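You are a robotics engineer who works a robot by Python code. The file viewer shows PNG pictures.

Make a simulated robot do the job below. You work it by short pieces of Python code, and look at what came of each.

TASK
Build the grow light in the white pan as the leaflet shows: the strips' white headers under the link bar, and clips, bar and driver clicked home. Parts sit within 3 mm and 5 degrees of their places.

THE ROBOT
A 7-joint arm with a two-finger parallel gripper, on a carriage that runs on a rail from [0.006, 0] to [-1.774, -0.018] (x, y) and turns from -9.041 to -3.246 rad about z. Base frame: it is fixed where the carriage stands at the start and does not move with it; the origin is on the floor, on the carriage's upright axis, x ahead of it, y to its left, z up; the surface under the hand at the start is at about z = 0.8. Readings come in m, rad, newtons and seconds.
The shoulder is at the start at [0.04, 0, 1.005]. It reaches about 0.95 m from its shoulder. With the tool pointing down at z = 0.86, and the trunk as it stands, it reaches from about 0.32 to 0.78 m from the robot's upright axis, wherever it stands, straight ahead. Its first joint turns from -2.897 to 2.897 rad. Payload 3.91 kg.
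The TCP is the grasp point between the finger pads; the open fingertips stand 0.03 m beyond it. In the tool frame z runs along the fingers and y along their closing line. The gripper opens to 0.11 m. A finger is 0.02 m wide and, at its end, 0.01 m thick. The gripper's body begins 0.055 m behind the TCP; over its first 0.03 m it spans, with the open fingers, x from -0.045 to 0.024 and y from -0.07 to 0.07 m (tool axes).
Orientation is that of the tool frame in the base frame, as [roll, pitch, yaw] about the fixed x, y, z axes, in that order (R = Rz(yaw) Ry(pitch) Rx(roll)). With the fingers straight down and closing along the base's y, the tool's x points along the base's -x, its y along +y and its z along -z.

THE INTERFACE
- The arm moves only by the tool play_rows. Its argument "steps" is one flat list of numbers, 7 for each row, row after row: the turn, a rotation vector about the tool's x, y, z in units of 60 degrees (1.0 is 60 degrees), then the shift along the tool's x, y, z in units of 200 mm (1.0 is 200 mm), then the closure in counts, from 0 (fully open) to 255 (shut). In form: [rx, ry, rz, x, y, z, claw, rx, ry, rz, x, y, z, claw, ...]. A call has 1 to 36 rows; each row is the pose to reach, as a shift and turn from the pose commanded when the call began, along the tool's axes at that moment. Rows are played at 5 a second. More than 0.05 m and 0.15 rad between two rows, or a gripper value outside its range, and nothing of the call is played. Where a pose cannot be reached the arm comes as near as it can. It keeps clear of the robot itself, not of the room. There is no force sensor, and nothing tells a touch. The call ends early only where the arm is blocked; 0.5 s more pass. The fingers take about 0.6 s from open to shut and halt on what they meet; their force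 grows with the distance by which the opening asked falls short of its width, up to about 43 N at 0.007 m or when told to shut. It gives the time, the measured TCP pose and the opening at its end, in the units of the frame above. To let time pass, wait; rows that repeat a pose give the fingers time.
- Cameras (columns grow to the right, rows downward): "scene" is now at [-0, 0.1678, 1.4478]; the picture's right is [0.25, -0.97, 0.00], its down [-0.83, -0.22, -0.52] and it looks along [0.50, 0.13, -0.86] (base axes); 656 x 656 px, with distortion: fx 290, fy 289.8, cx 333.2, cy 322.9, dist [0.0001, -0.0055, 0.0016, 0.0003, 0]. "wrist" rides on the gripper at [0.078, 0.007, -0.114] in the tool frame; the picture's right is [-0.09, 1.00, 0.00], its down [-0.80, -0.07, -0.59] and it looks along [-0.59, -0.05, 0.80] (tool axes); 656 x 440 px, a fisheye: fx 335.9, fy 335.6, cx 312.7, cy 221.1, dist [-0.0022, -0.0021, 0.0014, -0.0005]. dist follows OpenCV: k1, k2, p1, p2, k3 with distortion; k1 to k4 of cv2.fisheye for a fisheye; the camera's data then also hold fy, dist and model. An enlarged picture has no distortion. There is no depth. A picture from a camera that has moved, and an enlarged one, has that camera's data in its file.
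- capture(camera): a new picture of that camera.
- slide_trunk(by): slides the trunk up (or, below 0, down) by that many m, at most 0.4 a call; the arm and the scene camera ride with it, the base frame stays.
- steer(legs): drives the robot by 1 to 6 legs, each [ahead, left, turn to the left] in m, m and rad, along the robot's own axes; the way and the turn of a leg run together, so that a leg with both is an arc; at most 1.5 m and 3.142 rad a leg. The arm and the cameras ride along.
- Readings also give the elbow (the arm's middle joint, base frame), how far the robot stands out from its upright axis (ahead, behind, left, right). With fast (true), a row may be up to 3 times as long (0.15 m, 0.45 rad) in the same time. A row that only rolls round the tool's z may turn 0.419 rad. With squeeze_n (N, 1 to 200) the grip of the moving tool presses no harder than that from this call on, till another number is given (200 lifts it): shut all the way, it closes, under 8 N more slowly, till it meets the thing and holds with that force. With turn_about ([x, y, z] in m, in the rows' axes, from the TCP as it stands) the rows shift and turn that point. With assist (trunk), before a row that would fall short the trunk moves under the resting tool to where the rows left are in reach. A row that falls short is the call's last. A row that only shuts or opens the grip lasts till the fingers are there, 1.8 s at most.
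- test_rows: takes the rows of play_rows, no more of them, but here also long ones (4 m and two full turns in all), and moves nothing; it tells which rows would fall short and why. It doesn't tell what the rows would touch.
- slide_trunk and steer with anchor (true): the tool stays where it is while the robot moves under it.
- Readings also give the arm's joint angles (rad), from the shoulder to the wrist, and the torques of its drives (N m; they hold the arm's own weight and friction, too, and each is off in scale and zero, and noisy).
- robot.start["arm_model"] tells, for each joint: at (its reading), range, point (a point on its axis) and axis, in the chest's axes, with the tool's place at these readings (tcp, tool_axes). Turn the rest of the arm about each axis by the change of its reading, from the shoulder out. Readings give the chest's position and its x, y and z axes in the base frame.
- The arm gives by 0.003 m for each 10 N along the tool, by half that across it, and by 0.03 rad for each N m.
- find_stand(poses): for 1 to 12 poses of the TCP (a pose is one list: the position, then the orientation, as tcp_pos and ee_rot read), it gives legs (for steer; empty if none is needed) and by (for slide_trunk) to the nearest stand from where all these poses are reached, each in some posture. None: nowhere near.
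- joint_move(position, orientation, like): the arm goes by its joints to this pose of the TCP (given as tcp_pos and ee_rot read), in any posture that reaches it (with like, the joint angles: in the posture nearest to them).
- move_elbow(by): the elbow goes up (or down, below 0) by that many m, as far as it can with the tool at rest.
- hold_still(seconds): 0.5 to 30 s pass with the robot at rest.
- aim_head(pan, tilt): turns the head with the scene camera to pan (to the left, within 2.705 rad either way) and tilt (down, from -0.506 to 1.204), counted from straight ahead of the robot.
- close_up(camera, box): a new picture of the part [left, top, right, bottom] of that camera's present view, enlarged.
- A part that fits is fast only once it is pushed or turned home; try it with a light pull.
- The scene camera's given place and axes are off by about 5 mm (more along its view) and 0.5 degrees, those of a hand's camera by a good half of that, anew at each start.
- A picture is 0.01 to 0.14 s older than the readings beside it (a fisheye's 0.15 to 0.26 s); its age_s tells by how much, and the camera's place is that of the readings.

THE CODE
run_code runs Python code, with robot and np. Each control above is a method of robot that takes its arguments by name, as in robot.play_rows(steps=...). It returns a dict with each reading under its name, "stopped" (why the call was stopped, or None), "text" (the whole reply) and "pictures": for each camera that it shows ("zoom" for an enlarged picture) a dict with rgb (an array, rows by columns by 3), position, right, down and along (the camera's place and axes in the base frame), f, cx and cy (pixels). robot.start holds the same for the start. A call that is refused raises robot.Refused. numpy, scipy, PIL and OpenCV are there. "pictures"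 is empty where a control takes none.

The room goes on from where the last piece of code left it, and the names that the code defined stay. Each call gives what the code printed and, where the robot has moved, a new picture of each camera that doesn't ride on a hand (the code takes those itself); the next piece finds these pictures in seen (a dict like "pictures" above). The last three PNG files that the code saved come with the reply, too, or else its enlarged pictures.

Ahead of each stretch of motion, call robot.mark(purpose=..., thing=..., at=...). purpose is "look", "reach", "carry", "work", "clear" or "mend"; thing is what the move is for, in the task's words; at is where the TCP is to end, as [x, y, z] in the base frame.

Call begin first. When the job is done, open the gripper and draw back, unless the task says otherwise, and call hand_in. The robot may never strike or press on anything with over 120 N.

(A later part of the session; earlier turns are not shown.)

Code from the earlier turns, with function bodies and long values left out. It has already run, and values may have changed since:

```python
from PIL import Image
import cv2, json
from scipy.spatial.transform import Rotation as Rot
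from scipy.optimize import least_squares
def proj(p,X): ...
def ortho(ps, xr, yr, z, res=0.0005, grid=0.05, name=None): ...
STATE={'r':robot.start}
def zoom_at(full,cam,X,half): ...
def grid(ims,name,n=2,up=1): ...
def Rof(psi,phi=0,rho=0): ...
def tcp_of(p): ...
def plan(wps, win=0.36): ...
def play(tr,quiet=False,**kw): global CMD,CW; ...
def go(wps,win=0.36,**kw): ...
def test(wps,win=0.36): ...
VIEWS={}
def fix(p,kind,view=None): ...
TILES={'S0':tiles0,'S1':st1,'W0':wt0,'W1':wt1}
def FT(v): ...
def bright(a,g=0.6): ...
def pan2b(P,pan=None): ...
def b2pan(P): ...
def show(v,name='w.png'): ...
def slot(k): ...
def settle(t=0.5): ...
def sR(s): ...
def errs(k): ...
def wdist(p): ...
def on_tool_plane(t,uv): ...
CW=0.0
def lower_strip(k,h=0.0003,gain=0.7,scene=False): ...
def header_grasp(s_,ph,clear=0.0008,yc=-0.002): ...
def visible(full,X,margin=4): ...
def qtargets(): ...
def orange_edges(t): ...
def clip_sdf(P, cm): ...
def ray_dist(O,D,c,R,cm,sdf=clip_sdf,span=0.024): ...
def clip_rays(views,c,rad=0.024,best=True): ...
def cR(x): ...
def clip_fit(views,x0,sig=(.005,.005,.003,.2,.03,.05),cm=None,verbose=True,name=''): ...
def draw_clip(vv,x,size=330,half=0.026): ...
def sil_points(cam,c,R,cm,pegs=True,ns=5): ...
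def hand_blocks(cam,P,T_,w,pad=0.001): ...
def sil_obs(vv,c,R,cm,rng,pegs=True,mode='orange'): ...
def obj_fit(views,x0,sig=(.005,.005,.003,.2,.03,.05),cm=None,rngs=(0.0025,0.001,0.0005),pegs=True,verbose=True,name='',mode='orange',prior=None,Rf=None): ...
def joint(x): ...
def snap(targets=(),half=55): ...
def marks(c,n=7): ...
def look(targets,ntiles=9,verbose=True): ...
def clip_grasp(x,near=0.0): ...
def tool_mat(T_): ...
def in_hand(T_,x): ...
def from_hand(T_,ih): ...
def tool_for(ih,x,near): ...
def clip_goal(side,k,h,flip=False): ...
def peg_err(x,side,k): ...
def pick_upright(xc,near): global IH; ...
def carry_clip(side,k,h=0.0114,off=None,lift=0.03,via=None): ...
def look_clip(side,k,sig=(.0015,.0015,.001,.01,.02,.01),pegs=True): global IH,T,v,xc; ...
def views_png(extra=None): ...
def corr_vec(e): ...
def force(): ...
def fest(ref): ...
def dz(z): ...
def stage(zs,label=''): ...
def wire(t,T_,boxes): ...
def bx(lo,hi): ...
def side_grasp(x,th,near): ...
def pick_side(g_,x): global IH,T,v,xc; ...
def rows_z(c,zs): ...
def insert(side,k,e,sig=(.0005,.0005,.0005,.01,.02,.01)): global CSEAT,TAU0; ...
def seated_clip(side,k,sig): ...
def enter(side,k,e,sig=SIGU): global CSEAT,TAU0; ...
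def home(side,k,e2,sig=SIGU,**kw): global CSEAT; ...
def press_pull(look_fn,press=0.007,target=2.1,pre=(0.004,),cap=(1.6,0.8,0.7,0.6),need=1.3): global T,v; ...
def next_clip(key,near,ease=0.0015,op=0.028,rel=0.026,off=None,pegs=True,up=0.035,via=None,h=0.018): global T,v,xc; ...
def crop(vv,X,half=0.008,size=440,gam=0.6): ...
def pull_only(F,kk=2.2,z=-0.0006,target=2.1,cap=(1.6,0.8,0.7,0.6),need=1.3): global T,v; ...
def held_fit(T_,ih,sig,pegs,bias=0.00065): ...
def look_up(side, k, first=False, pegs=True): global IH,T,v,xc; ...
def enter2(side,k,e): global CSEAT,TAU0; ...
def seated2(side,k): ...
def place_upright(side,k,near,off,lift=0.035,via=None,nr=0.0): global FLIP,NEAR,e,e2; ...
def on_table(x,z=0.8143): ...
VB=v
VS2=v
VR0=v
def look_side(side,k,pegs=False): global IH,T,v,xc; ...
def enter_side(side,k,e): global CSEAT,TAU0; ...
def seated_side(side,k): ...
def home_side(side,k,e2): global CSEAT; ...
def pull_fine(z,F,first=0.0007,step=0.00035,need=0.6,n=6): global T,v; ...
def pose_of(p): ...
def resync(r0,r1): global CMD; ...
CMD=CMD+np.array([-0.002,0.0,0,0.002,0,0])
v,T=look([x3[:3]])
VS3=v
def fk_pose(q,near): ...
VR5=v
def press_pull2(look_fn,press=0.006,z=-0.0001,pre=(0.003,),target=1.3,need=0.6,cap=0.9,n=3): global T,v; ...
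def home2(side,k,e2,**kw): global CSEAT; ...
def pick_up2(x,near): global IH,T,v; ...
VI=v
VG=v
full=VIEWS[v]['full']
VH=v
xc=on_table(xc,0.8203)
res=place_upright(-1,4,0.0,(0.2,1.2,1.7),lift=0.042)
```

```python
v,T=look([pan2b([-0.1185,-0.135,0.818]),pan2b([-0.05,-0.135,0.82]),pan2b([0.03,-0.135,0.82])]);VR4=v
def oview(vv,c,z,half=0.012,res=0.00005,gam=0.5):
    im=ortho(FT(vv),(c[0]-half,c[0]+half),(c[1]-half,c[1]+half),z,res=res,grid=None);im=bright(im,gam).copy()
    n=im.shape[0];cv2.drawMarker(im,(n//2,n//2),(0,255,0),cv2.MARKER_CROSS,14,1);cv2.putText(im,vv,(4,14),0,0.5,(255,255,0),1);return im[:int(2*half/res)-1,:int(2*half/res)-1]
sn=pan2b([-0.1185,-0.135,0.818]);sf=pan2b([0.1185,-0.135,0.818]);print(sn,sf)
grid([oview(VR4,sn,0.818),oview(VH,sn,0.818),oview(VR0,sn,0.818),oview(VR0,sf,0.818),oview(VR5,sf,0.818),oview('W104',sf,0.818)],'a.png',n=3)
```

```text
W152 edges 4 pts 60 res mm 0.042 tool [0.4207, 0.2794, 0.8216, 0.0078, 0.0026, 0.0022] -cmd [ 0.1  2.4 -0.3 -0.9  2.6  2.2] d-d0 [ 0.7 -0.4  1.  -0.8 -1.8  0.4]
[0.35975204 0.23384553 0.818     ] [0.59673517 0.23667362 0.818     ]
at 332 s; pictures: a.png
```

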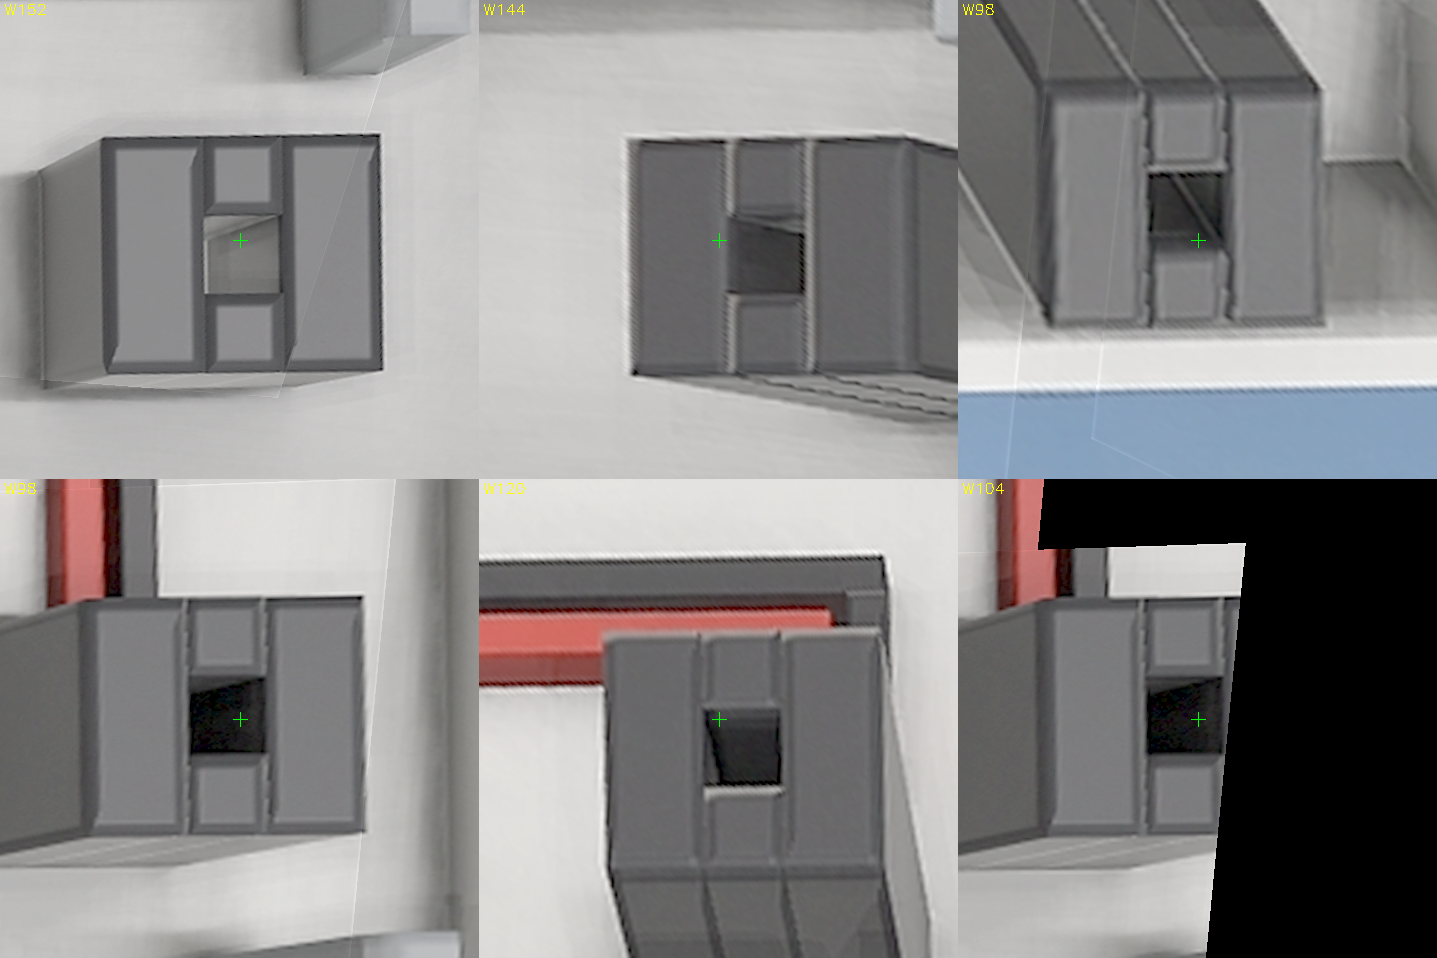

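```python
print(CMD.round(4),CW,STATE['r']['t'])
def tri_o(obs,z):
    A=np.zeros((3,3));b=np.zeros(3);L=[]
    for vv,c,(u,w_) in obs:
        X=np.array([c[0]+(240-w_)*0.00005,c[1]+(240-u)*0.00005,z]);o=FT(vv)[0]['position'];d=X-o;d/=np.linalg.norm(d)
        M=np.eye(3)-np.outer(d,d);A+=M;b+=M@o;L.append((M,o))
    X=np.linalg.solve(A,b);return X,[round(np.linalg.norm(M@(X-o))*1000,2) for M,o in L]
SN,er=tri_o([(VR4,sn,(243,254)),(VH,sn,(288,254)),(VR0,sn,(230,208))],0.818);print(SN.round(5),b2pan(SN).round(5),er)
SF,er=tri_o([(VR0,sf,(228,237)),(VR5,sf,(264,268)),('W104',sf,(228,237))],0.818);print(SF.round(5),b2pan(SF).round(5),er)
def box_sdf(P,cm):
    q=np.abs(P)-(np.array([cm['L'],cm['W'],cm['H']])/2-cm['r'])
    return np.linalg.norm(np.maximum(q,0),axis=-1)+np.minimum(q.max(-1),0)-cm['r']
def box_fit(views,x0,dims,sig,dsig,r=0.0006,mode='dark',rngs=(0.003,0.0015,0.0007,0.0005),ns=9,zfloor=None,verbose=True):
    # pose and size of a box from its outlines; zfloor ties the underside to a height
    x=np.r_[x0,dims];xp=x.copy();sg=np.r_[sig,dsig];old=sil_points.__defaults__;sil_points.__defaults__=(True,ns)
    mk=lambda x:dict(L=x[6],W=x[7],H=x[8],r=r,pr=0,pl=0,sdf=box_sdf)
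    try:
        for rng in rngs:
            per=[sil_obs(vv,x[:3],cR(x),mk(x),rng,False,mode) for vv in views];O,D,Wt=[np.array(a) for a in zip(*sum(per,[]))]
            for sc_ in (rng/0.0003,1):
                def f(x):
                    e=ray_dist(O,D,x[:3],cR(x),mk(x),sdf=box_sdf,span=x[6]*0.62)*Wt/sc_
                    return np.r_[np.sign(e)*np.sqrt(2*np.log1p(e**2/2))*0.7,(x-xp)/sg,[] if zfloor is None else [(x[2]-x[8]/2-zfloor)/0.0001]]
                r_=least_squares(f,x,x_scale=[.001]*3+[.01]*3+[.001]*3,max_nfev=15);x=r_.x
    finally: sil_points.__defaults__=old
    e=ray_dist(O,D,x[:3],cR(x),mk(x),sdf=box_sdf,span=x[6]*0.62)
    if verbose: print(x.round(4).tolist(),'n',[len(a) for a in per],'inl %.2f med %.3f'%(np.mean(abs(e*Wt)<2.5),np.median(abs(e))*1000),'sd',(np.sqrt(np.diag(np.linalg.inv(r_.jac.T@r_.jac)))*1000).round(2).tolist())
    return x
def draw_box(vv,x,X,half=0.03,size=440,gam=0.55,pts=()):
    best=None
    for t in FT(vv):
        dep=(X-t['position'])@t['along']
        if dep<0.03: continue
        u=proj(t,X);m=min(u.min(),(655-u).min())*dep/t['f'];sc_=min(m,half*0.7)*1000+t['f']*1e-4
        if best is None or sc_>best[0]: best=(sc_,t,u,dep)
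    _,t,u,dep=best;k=size/2/(half*t['f']/dep);M=np.array([[k,0,size/2-k*u[0]],[0,k,size/2-k*u[1]]])
    im=cv2.warpAffine(bright(t['rgb'],gam),M,(size,size),flags=cv2.INTER_CUBIC);R=cR(x);hb=x[6:9]/2
    for ax in range(3):
        a,b_=[(1,2),(0,2),(0,1)][ax]
        for sa in(-1,1):
            for sb in(-1,1):
                P=np.zeros((30,3));P[:,ax]=np.linspace(-1,1,30)*hb[ax];P[:,a]=sa*hb[a];P[:,b_]=sb*hb[b_];P=P@R.T+x[:3]
                P=P[(P-t['position'])@t['along']>0.02]
                if len(P)>1: cv2.polylines(im,[np.clip((proj(t,P)*k+M[:,2])*16,-1e6,1e6).astype(np.int32)],False,(0,255,0),1,cv2.LINE_AA,4)
    for p in pts: cv2.drawMarker(im,tuple((proj(t,np.array(p))*k+M[:,2]).round().astype(int).tolist()),(255,0,255),cv2.MARKER_CROSS,9,1)
    cv2.putText(im,vv,(4,14),0,0.5,(255,255,0),1);return im
xb=box_fit([VS2,VS3,VG,VH,VB,VI],[0.501,-0.0665,0.8223,0.012,0,0],[0.25,0.018,0.016],(.005,.005,.003,.02,.001,.001),(.006,.003,.003),zfloor=0.8143,rngs=(0.005,0.003,0.0015,0.0007,0.0005))
en=xb[:3]-cR(xb)[:,0]*xb[6]/2;ef=xb[:3]+cR(xb)[:,0]*xb[6]/2
grid([draw_box(VS3,xb,en),draw_box(VH,xb,en),draw_box(VB,xb,en),draw_box(VS2,xb,ef),draw_box(VG,xb,ef),draw_box(VI,xb,np.array([0.5,-0.067,0.825]))],'a.png',n=3)
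```

```text
[0.4206 0.277  0.8218 0.0088 0.     0.    ] 0.0 331.8
[0.35935 0.23315 0.8165 ] [-0.11891 -0.13569  0.8165 ] [np.float64(0.13), np.float64(0.09), np.float64(0.09)]
[0.59723 0.23594 0.81641] [ 0.11898 -0.13574  0.81641] [np.float64(0.07), np.float64(0.09), np.float64(0.02)]
[0.5009, -0.0635, 0.8228, 0.0132, -0.001, 0.0003, 0.25, 0.0182, 0.0176] n [27, 10, 37, 15, 10, 25] inl 0.83 med 0.049 sd [0.08, 0.02, 0.04, 0.34, 0.45, 0.98, 0.17, 0.06, 0.1]
at 332 s; pictures: a.png
```

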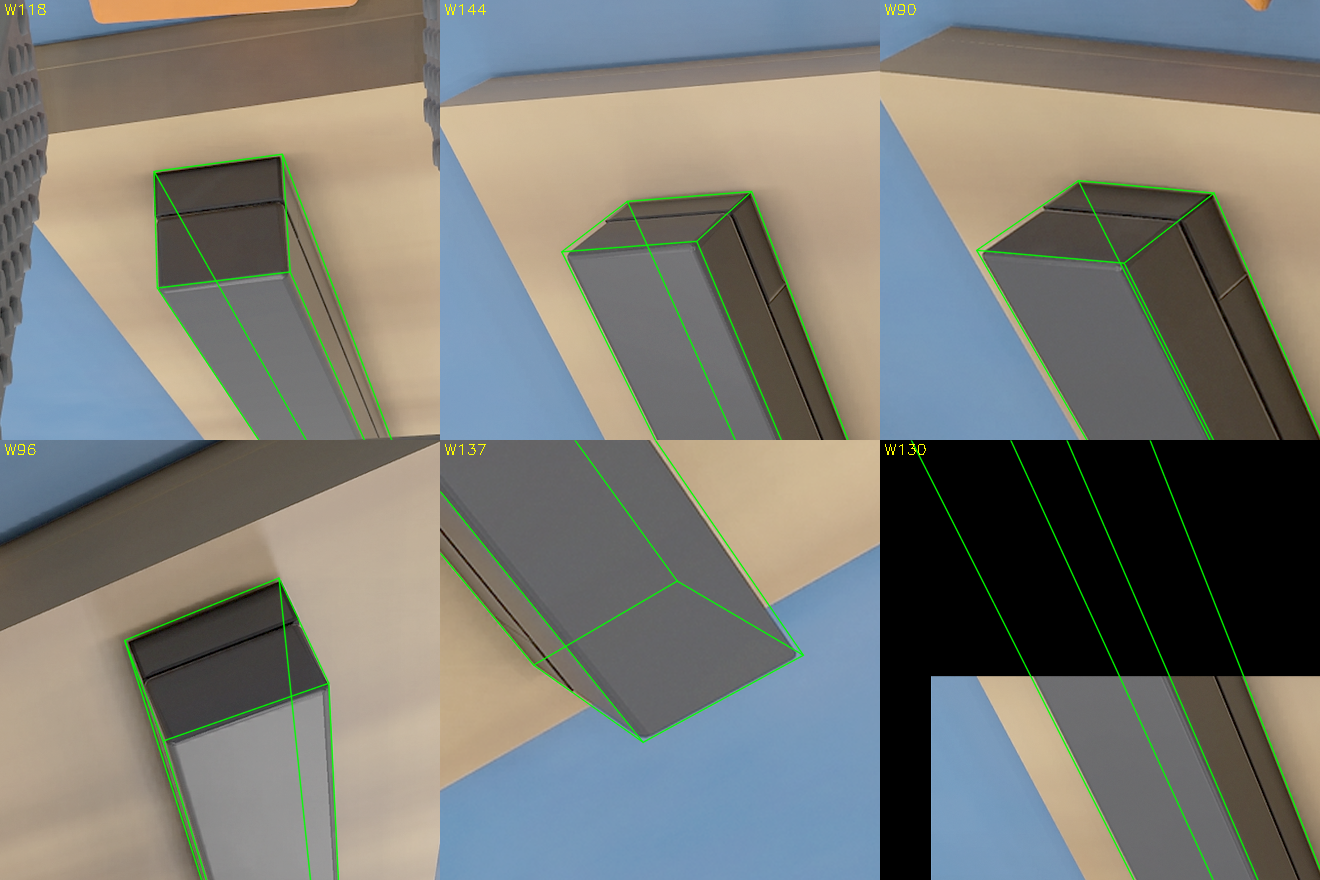

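```python
BAR=np.array([0.5009,-0.0635,0.8229,0.0132,0,0,0.25,0.018,0.0172])
ims=[]
for k in range(6):
    c_=pan2b([slot(k),-0.1357,0.8216])
    ims.append(oview(VR4 if k>=3 else VR0,c_,0.8216,gam=0.9))
for im in ims: cv2.rectangle(im,(140,140),(340,340),(0,255,0),1)
grid(ims,'a.png',n=3)
```

```text
at 332 s; pictures: a.png
```

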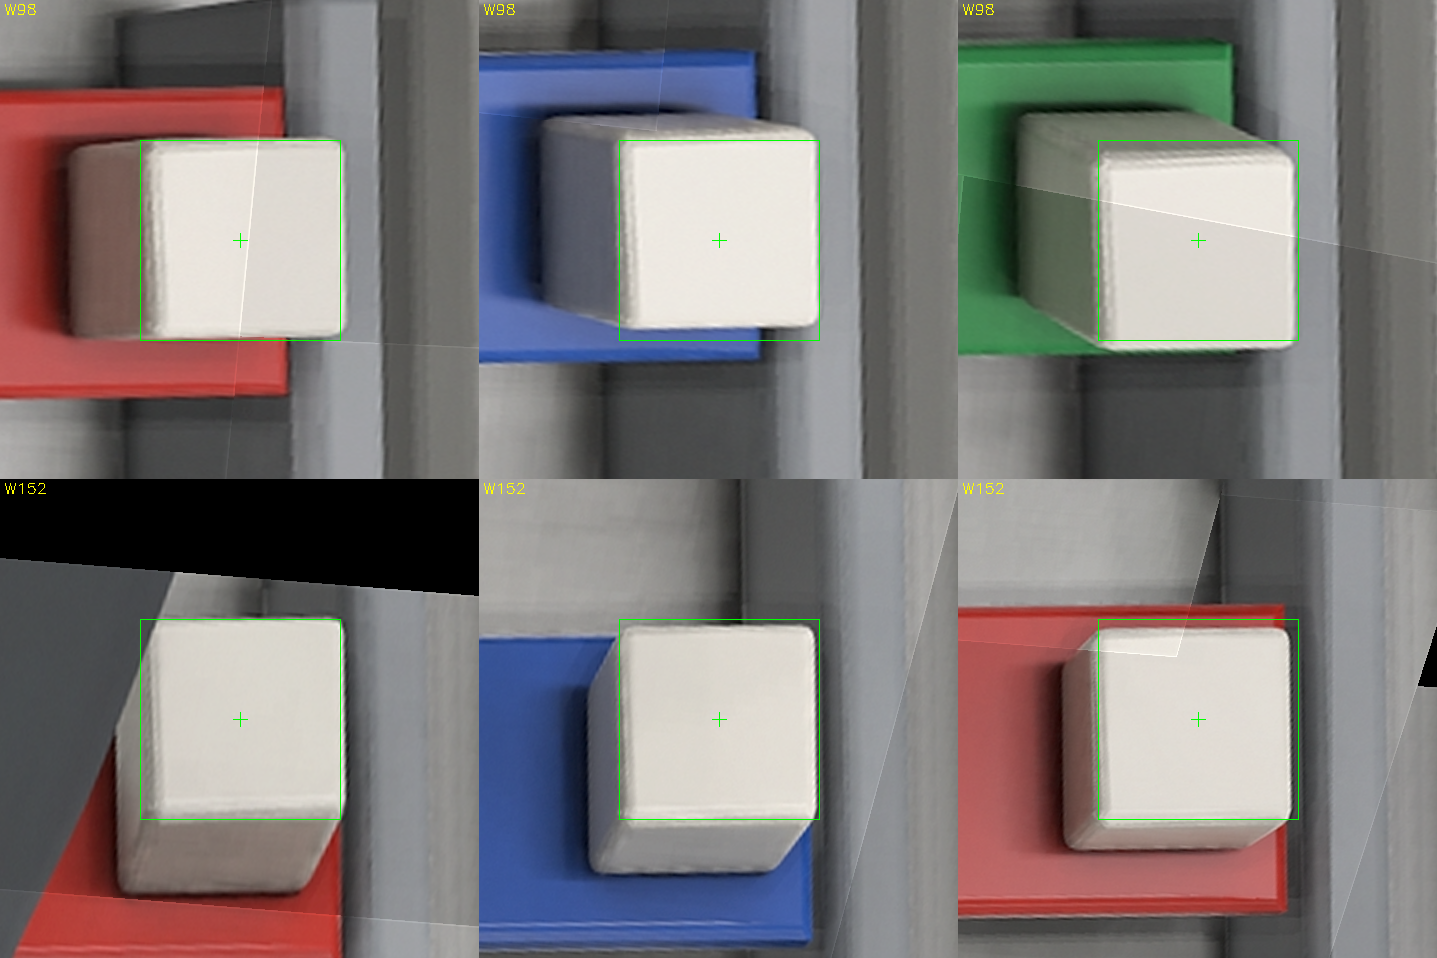

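```python
robot.mark(purpose='clear',thing='clip',at=list(tcp_of(CMD+dz(0.03))))
gb=np.array([BAR[0],BAR[1],0.8215,0.0115,0,0])
hov=gb-np.array([0.0005,0.0033,0.002,0,0,0])+dz(0.021)
c=CMD+dz(-0.0009)
wps=[(c+dz(0.04),None,0.10),(hov+dz(0.025),0.032,0.22),(hov,0.032,0.08)]
t1=test(wps);assert 'every row' in t1,t1
play([np.r_[c,CW],np.r_[c,0.026]],quiet=True)
robot.mark(purpose='reach',thing='link bar',at=list(tcp_of(gb)))
go(wps,quiet=True);settle()
v,T=look([BAR[:3],BAR[:3]-[0.05,0,0]]);print('T-CMD',((T-CMD)*1000).round(1))
xb=box_fit([v],BAR[:6],BAR[6:],(.0001,.002,.0001,.01,.0001,.0001),(1e-5,.0005,1e-5),rngs=(0.002,0.0008,0.0005),ns=16)
show(v);grid([draw_box(v,xb,BAR[:3]),draw_box(v,xb,BAR[:3]-[0.05,0,0])],'a.png')
```

```text
W153 edges 0 pts 19 res mm 0.018 tool [0.5005, -0.0656, 0.8416, 0.0096, -0.001, -0.0031] -cmd [ 0.1  1.2  1.1 -1.9 -1.  -3.1] d-d0 [ 0.4  0.2  0.  -1.  -0.6  0.6]
T-CMD [ 0.1  1.2  1.1 -1.9 -1.  -3.1]
[0.5009, -0.0635, 0.8229, 0.012, 0.0, -0.0, 0.25, 0.0178, 0.0172] n [32] inl 1.00 med 0.055 sd [0.1, 0.03, 0.1, 0.83, 0.1, 0.1, 0.01, 0.05, 0.01]
at 336 s; pictures: scene, w.png, a.png
```

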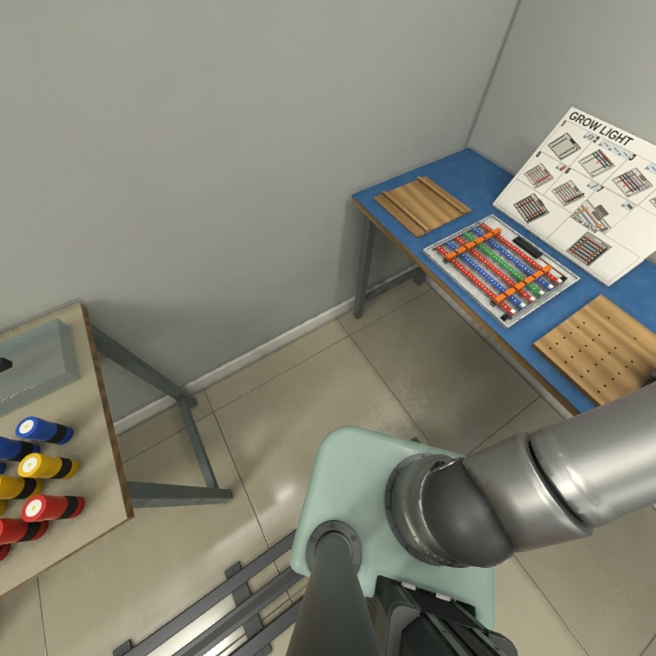

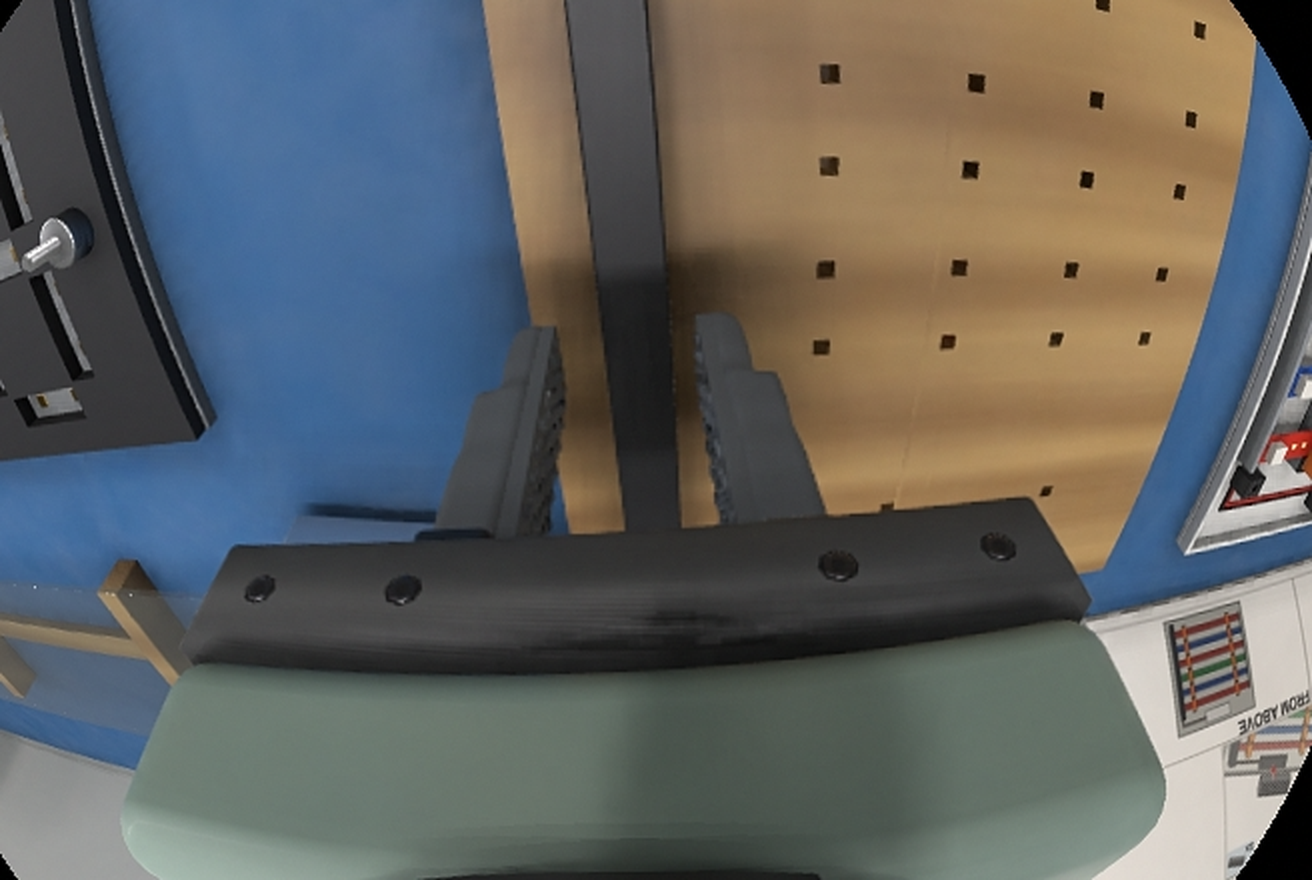

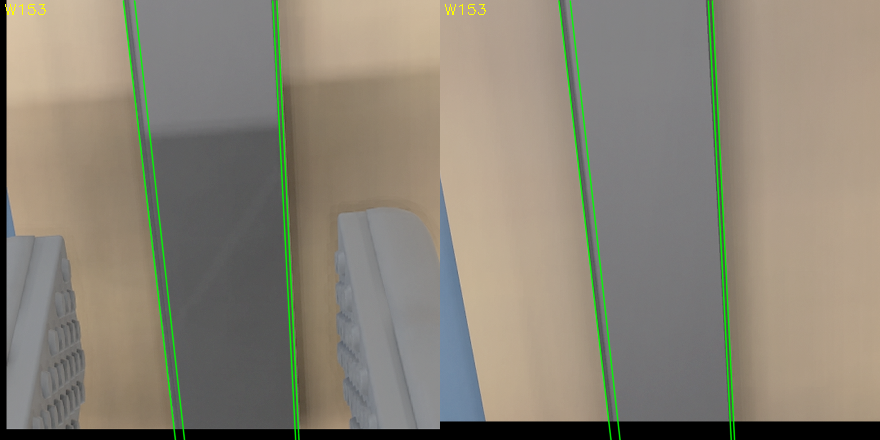

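```python
c=gb-np.array([0.0003,0.0023,0.0018,0,0,0]);c[3]=CMD[3]
m_=c.copy();m_[2]=CMD[2]+(c[2]-CMD[2])*0.4
tr=list(plan([(m_,None,0.06),(c,None,0.06)],0.2));tr.append(np.r_[tr[-1][:6],0.0])
r=play(tr,squeeze_n=200);print('grip',r['grip_width'])
v,T=look([BAR[:3],BAR[:3]-[0.05,0,0]]);print('T-CMD',((T-CMD)*1000).round(1))
xb=box_fit([v],BAR[:6],[0.25,0.0178,0.0172],(.0001,.002,.0001,.01,.0001,.0001),(1e-5,.0003,1e-5),rngs=(0.002,0.0008,0.0005),ns=16)
IH=in_hand(T,xb[:6]);print((IH[0]*1000).round(2),(Rot.from_matrix(IH[1]@Rof(0)).as_rotvec()*1000).round(1))
show(v);grid([draw_box(v,xb,BAR[:3]),draw_box(v,xb,BAR[:3]-[0.05,0,0])],'a.png')
```

```text
t 337.5 rows 4 cmd [ 0.5006 -0.0658  0.8197  0.0115  0.      0.    ] meas-cmd mm [1.1 1.2 2. ] mrad [-1.9  2.   4.6] grip 0.0168 q [0.911, 0.759, -0.012, 1.496, 0.017, 0.887, -0.176] tau [-0.29, -22.4, -0.74, -6.99, -0.04, -0.02, 0.01]
grip 0.0168
W154 edges 0 pts 21 res mm 0.032 tool [0.5018, -0.0633, 0.8218, 0.0081, 0.0027, 0.0038] -cmd [ 1.2  2.5  2.1 -3.4  2.7  3.8] d-d0 [ 0.5  0.3  0.3 -0.9 -1.8  0.4]
T-CMD [ 1.2  2.5  2.1 -3.4  2.7  3.8]
[0.5009, -0.0634, 0.8229, 0.0114, 0.0, -0.0, 0.25, 0.0179, 0.0172] n [20] inl 1.00 med 0.016 sd [0.1, 0.07, 0.1, 1.47, 0.1, 0.1, 0.01, 0.05, 0.01]
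[ 0.94 -0.02 -1.09] [ 3.8  2.8 -3.2]
at 338 s; pictures: scene, w.png, a.png
```

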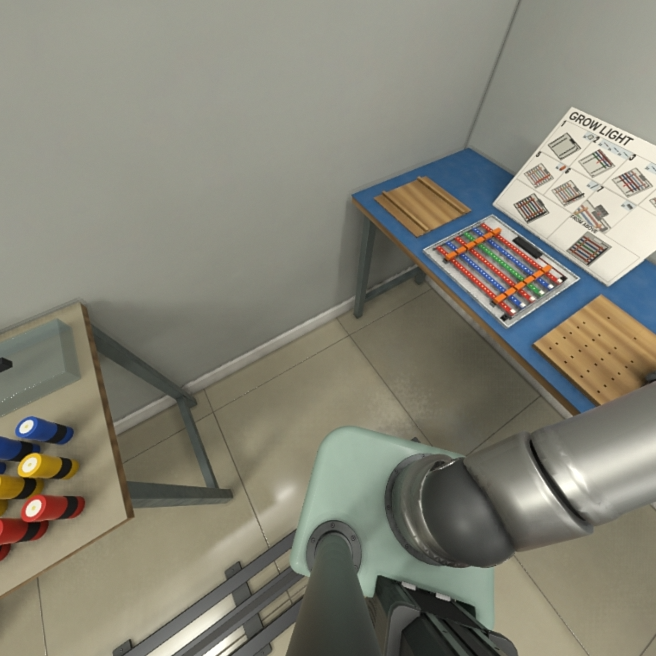

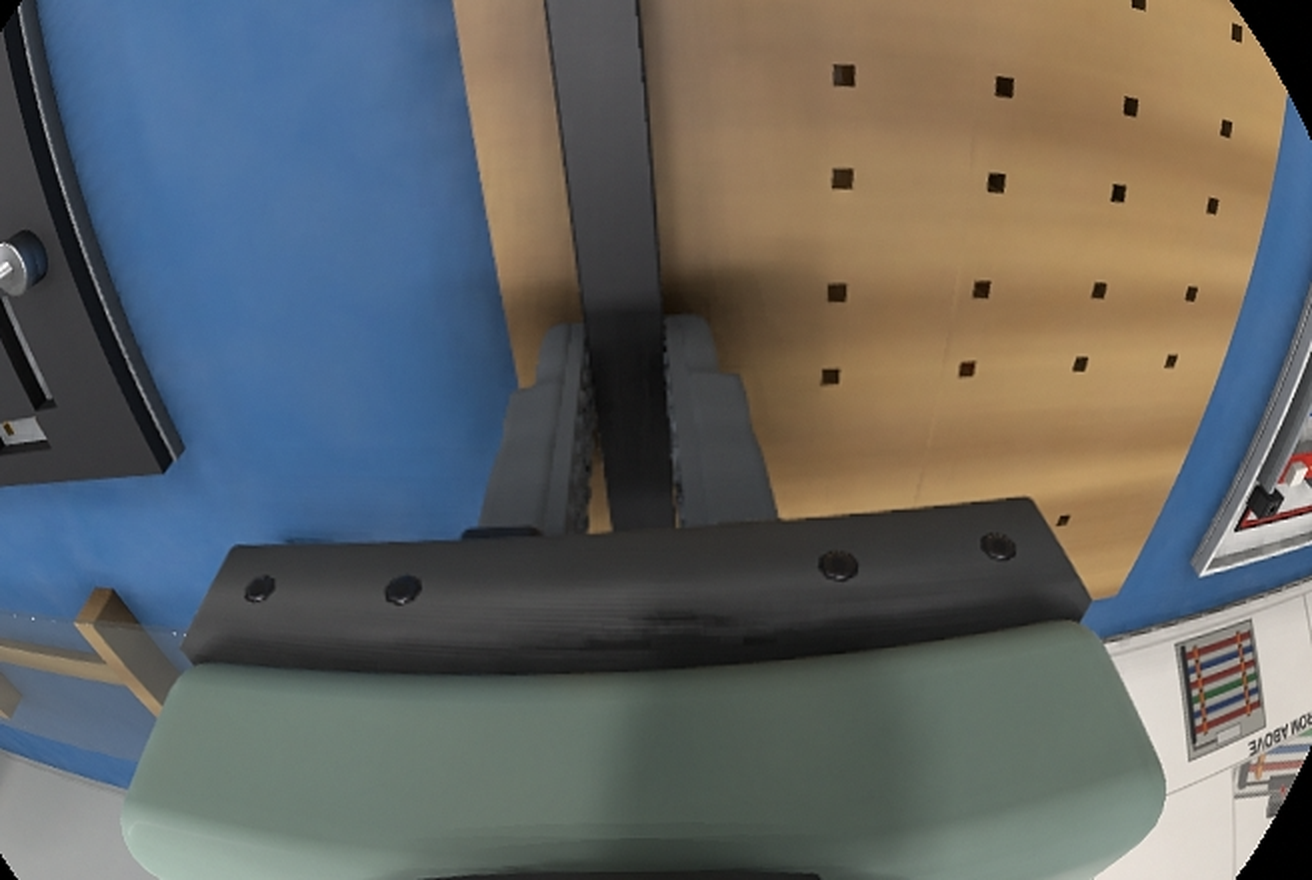

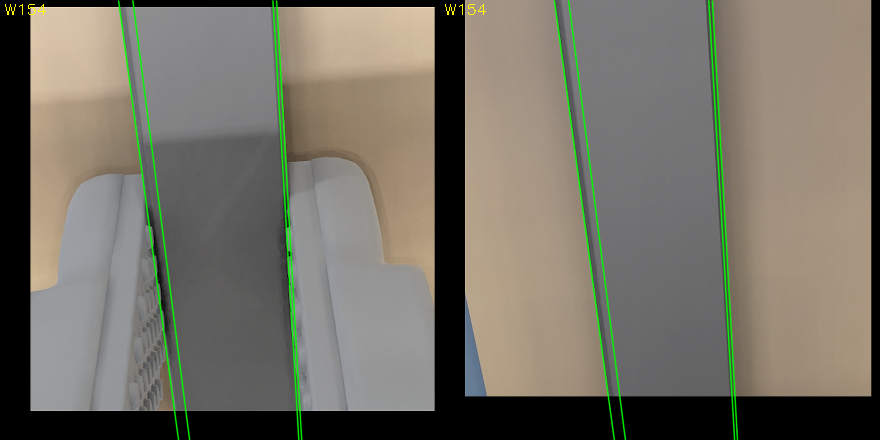

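```python
IHB=(np.array([IH[0][0],0,IH[0][2]]),Rot.from_rotvec([0,0.0028,0]).as_matrix()@Rof(0).T)
BSEAT=np.r_[(SN[:2]+SF[:2])/2,0.81645+0.0086,np.arctan2(*(SF-SN)[1::-1]),0,0];print(BSEAT)
Tg=tool_for(IHB,BSEAT,0);print(Tg.round(4))
c=Tg-np.array([0.0003,0.0018,0.0017,0,0,0])+dz(0.016);c[3:]=[0.0115,0,0]
robot.mark(purpose='carry',thing='link bar',at=list(tcp_of(Tg)))
wps=[(CMD+dz(0.016),None,0.05),(CMD+dz(0.05),None,0.12),(c+dz(0.022),None,0.2),(c,None,0.05)]
t1=test(wps);assert 'every row' in t1,t1
go(wps);settle()
def look_bar(scene=False):
    global v,T,xb
    x0=from_hand(CMD+np.array([0.0003,0.0018,0.0017,0,0,0]),IHB)
    v,T=look([x0[:3],x0[:3]-[0.05,0,0]]);x0=from_hand(T,IHB)
    xb=box_fit([v],x0,[0.25,0.0179,0.0172],(.00005,.0003,.00005,.004,.0001,.0001),(1e-5,.0001,1e-5),rngs=(0.0015,0.0007,0.0005),ns=16)
    R=cR(xb);P=np.array([xb[:3]+R@[sx*0.11894,0,-0.0086-0.0084] for sx in(-1,1)]);e=(P-[SN,SF])*1000
    print('  T-CMD',((T-CMD)*1000).round(1),'yaw in hand %.1f'%((xb[3]-T[3])*1000),'y in hand %.2f'%((xb[1]-x0[1])*1000));print('  pegs near/far (x,y,height)',e.round(2).tolist(),'over seat %.2f'%((xb[2]-BSEAT[2])*1000))
    return e
e=look_bar();show(v)
full=robot.capture(camera='scene')['pictures']['scene']
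za=zoom_at(full,'scene',SN+[0,0,0.01],22);zb=zoom_at(full,'scene',SF+[0,0,0.01],22)
grid([bright(za['rgb'],0.6),bright(zb['rgb'],0.6)],'a.png')
```

```text
[0.47828755 0.23454581 0.82505    0.0117107  0.         0.        ]
[0.4792 0.2346 0.824  0.0117 0.0028 0.    ]
t 340.8 rows 15 cmd [0.4789 0.2328 0.8383 0.0115 0.     0.    ] meas-cmd mm [0.2 0.8 1. ] mrad [-1.9  2.   4.6] grip 0.0168 q [0.431, 0.75, 0.031, 1.454, -0.021, 0.934, 0.36] tau [-0.86, -22.95, -0.33, -7.41, -0.03, -0.09, 0.07]
W155 edges 4 pts 79 res mm 0.025 tool [0.4789, 0.2348, 0.8393, 0.0097, 0.0042, 0.0045] -cmd [-0.   2.1  1.1 -1.8  4.2  4.5] d-d0 [-0.8 -0.3 -0.2  0.7 -2.   0.2]
[0.478, 0.2348, 0.8404, 0.0122, -0.0014, 0.0045, 0.25, 0.018, 0.0172] n [21] inl 1.00 med 0.017 sd [0.05, 0.06, 0.05, 1.19, 0.1, 0.1, 0.01, 0.05, 0.01]
  T-CMD [-0.   2.1  1.1 -1.8  4.2  4.5] yaw in hand 2.5 y in hand -0.04
  pegs near/far (x,y,height) [[-0.3, 0.25, 6.75], [-0.31, 0.37, 7.18]] over seat 15.36
at 341 s; pictures: scene, w.png, a.png
```

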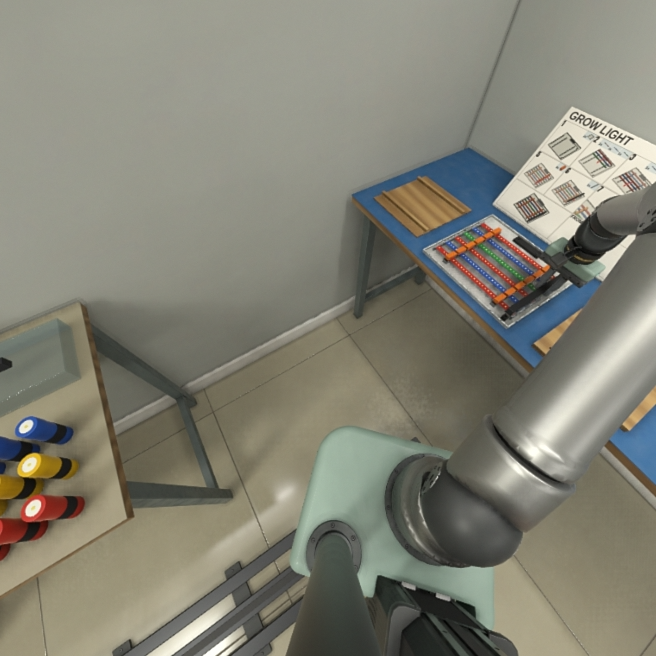

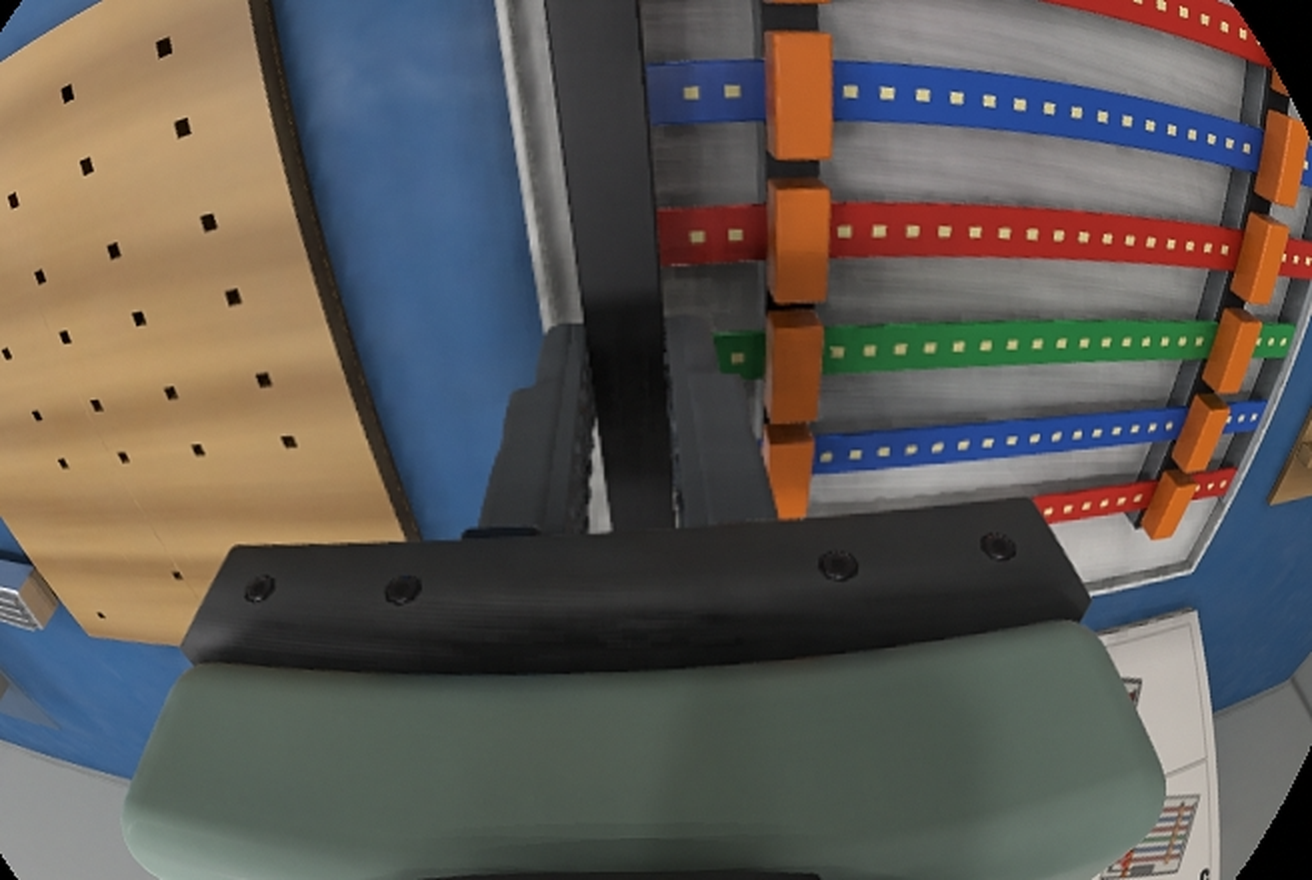

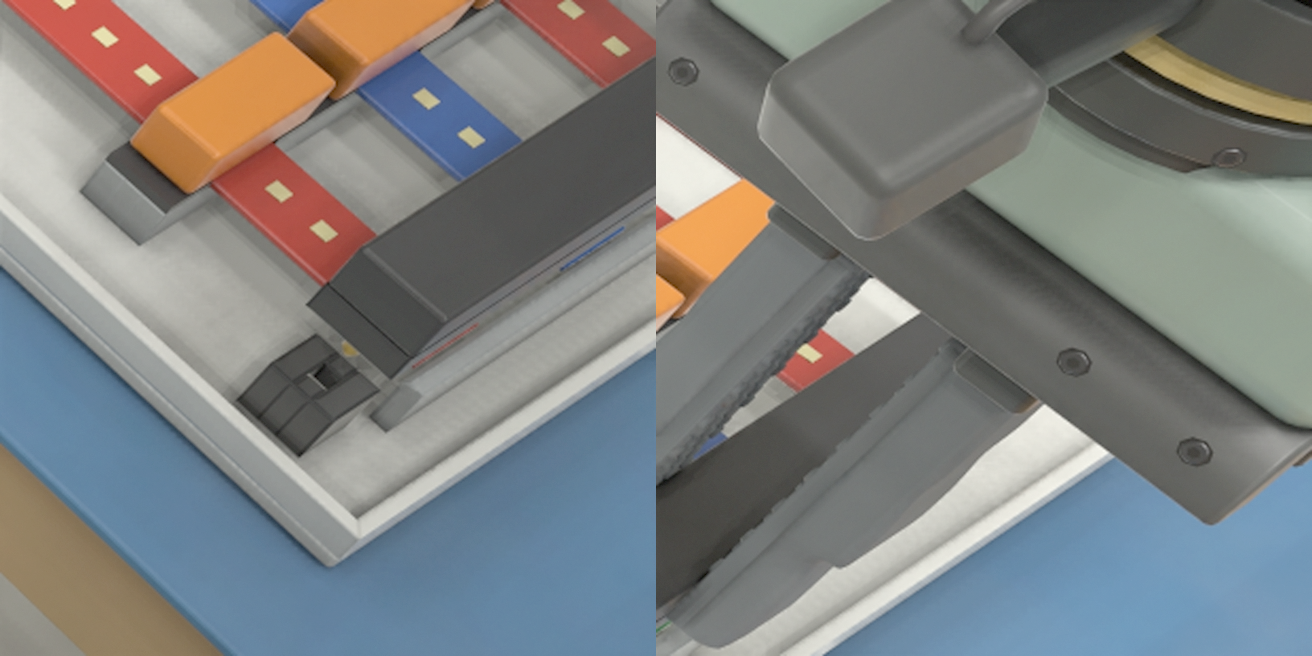

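```python
t=fix(za,'s','S1')
R=cR(xb)
for pl in (0.007,0.0084,0.010):
    tip=xb[:3]+R@[-0.11894,0,-0.0086-pl+0.0015];print(pl,(proj(t,tip)-proj(t,SN)).round(1))
for sx,sy,sz in [(-1,1,-1),(-1,-1,-1),(-1,1,1),(-1,-1,1)]:
    print((sx,sy,sz),(proj(t,xb[:3]+R@(np.array([sx,sy,sz])*xb[6:9]/2))-proj(t,SN)+[326,375]).round(1))
print('px per mm x,y,z',[(proj(t,SN+np.eye(3)[i]*0.001)-proj(t,SN)).round(2).tolist() for i in range(3)])
im=cv2.resize(bright(za['rgb'],0.5)[230:450,240:460],(880,880),interpolation=cv2.INTER_CUBIC)
off=np.array([326,375])-proj(t,SN)
for X in [SN,xb[:3]+R@[-0.11894,0,-0.0086-0.0069]]+[xb[:3]+R@(np.array(s_)*xb[6:9]/2) for s_ in [(-1,1,-1),(-1,-1,-1),(-1,1,1),(-1,-1,1)]]+[SN+[a_*0.006,b_*0.007,0] for a_ in(-1,1) for b_ in(-1,1)]:
    u=(proj(t,X)+off-[240,230]+0.5)*4;cv2.drawMarker(im,(int(u[0]),int(u[1])),(0,255,0),cv2.MARKER_CROSS,12,1)
Image.fromarray(im).save('a.png')
```

```text
0.007 [ 26.6 -30.6]
0.0084 [ 22.3 -26.2]
0.01 [ 17.5 -21.1]
(-1, 1, -1) [302.9 305.2]
(-1, -1, -1) [387.4 381.3]
(-1, 1, 1) [355.5 248.8]
(-1, -1, 1) [442.3 325.9]
px per mm x,y,z [[4.03, -2.57], [-4.56, -4.19], [2.97, -3.11]]
at 341 s; pictures: a.png
```

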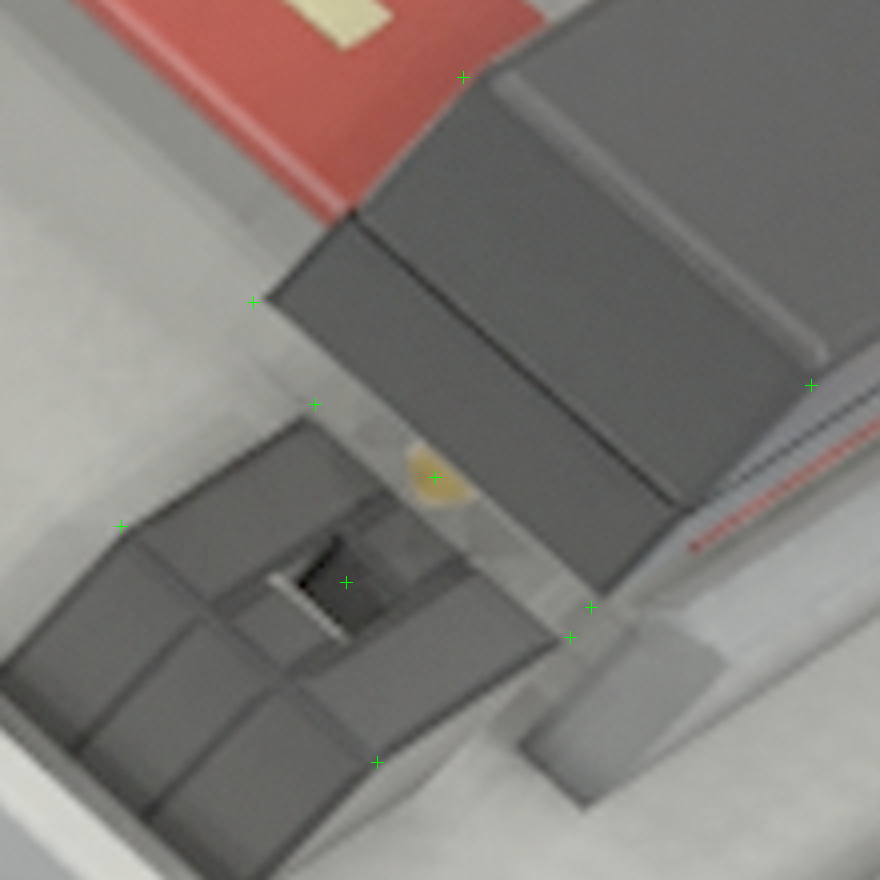

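```python
TAU0=force()[1]
CSEAT=CMD+np.array([0.0,-0.0002,-(xb[2]-BSEAT[2]),0,0,0])
robot.mark(purpose='work',thing='link bar',at=list(tcp_of(CSEAT)))
play(rows_z(CSEAT,(0.0115,0.008,0.0055)),quiet=True);F1=fest(TAU0);settle();F=(F1+fest(TAU0))/2
print('force',F,'dtau',(force()[1]-TAU0).round(2))
e=look_bar();show(v)
def scene_bar():
    full=robot.capture(camera='scene')['pictures']['scene'];za=zoom_at(full,'scene',SN+[0,0,0.01],22);t=fix(za,'s','S1')
    im=cv2.resize(bright(za['rgb'],0.5)[230:450,240:460],(880,880),interpolation=cv2.INTER_CUBIC);off=np.array([324,376.2])-proj(t,SN);R=cR(xb)
    for X in [xb[:3]+R@(np.array(s_)*xb[6:9]/2) for s_ in [(-1,1,-1),(-1,-1,-1),(-1,1,1),(-1,-1,1)]]+[SN+[-0.006,b_*0.007,0] for b_ in(-1,1)]:
        u=(proj(t,X)+off-[240,230]+0.5)*4;cv2.drawMarker(im,(int(u[0]),int(u[1])),(0,255,0),cv2.MARKER_CROSS,12,1)
    Image.fromarray(im).save('a.png')
scene_bar()
```

```text
force [-0.05  0.2  -0.2 ] dtau [-0.28 -0.04 -0.02  0.02  0.03  0.    0.02]
W156 edges 4 pts 76 res mm 0.033 tool [0.4789, 0.2348, 0.8301, 0.0097, 0.0032, 0.0046] -cmd [-0.1  2.2  1.7 -1.8  3.2  4.6] d-d0 [-0.5 -0.4 -0.   0.8 -2.8  0.1]
[0.4779, 0.2347, 0.8312, 0.0119, -0.0003, 0.0046, 0.25, 0.018, 0.0172] n [21] inl 1.00 med 0.025 sd [0.05, 0.07, 0.05, 1.33, 0.1, 0.1, 0.01, 0.05, 0.01]
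  T-CMD [-0.1  2.2  1.7 -1.8  3.2  4.6] yaw in hand 2.2 y in hand -0.10
  pegs near/far (x,y,height) [[-0.34, 0.18, -2.38], [-0.35, 0.22, -2.21]] over seat 6.11
at 343 s; pictures: scene, w.png, a.png
```

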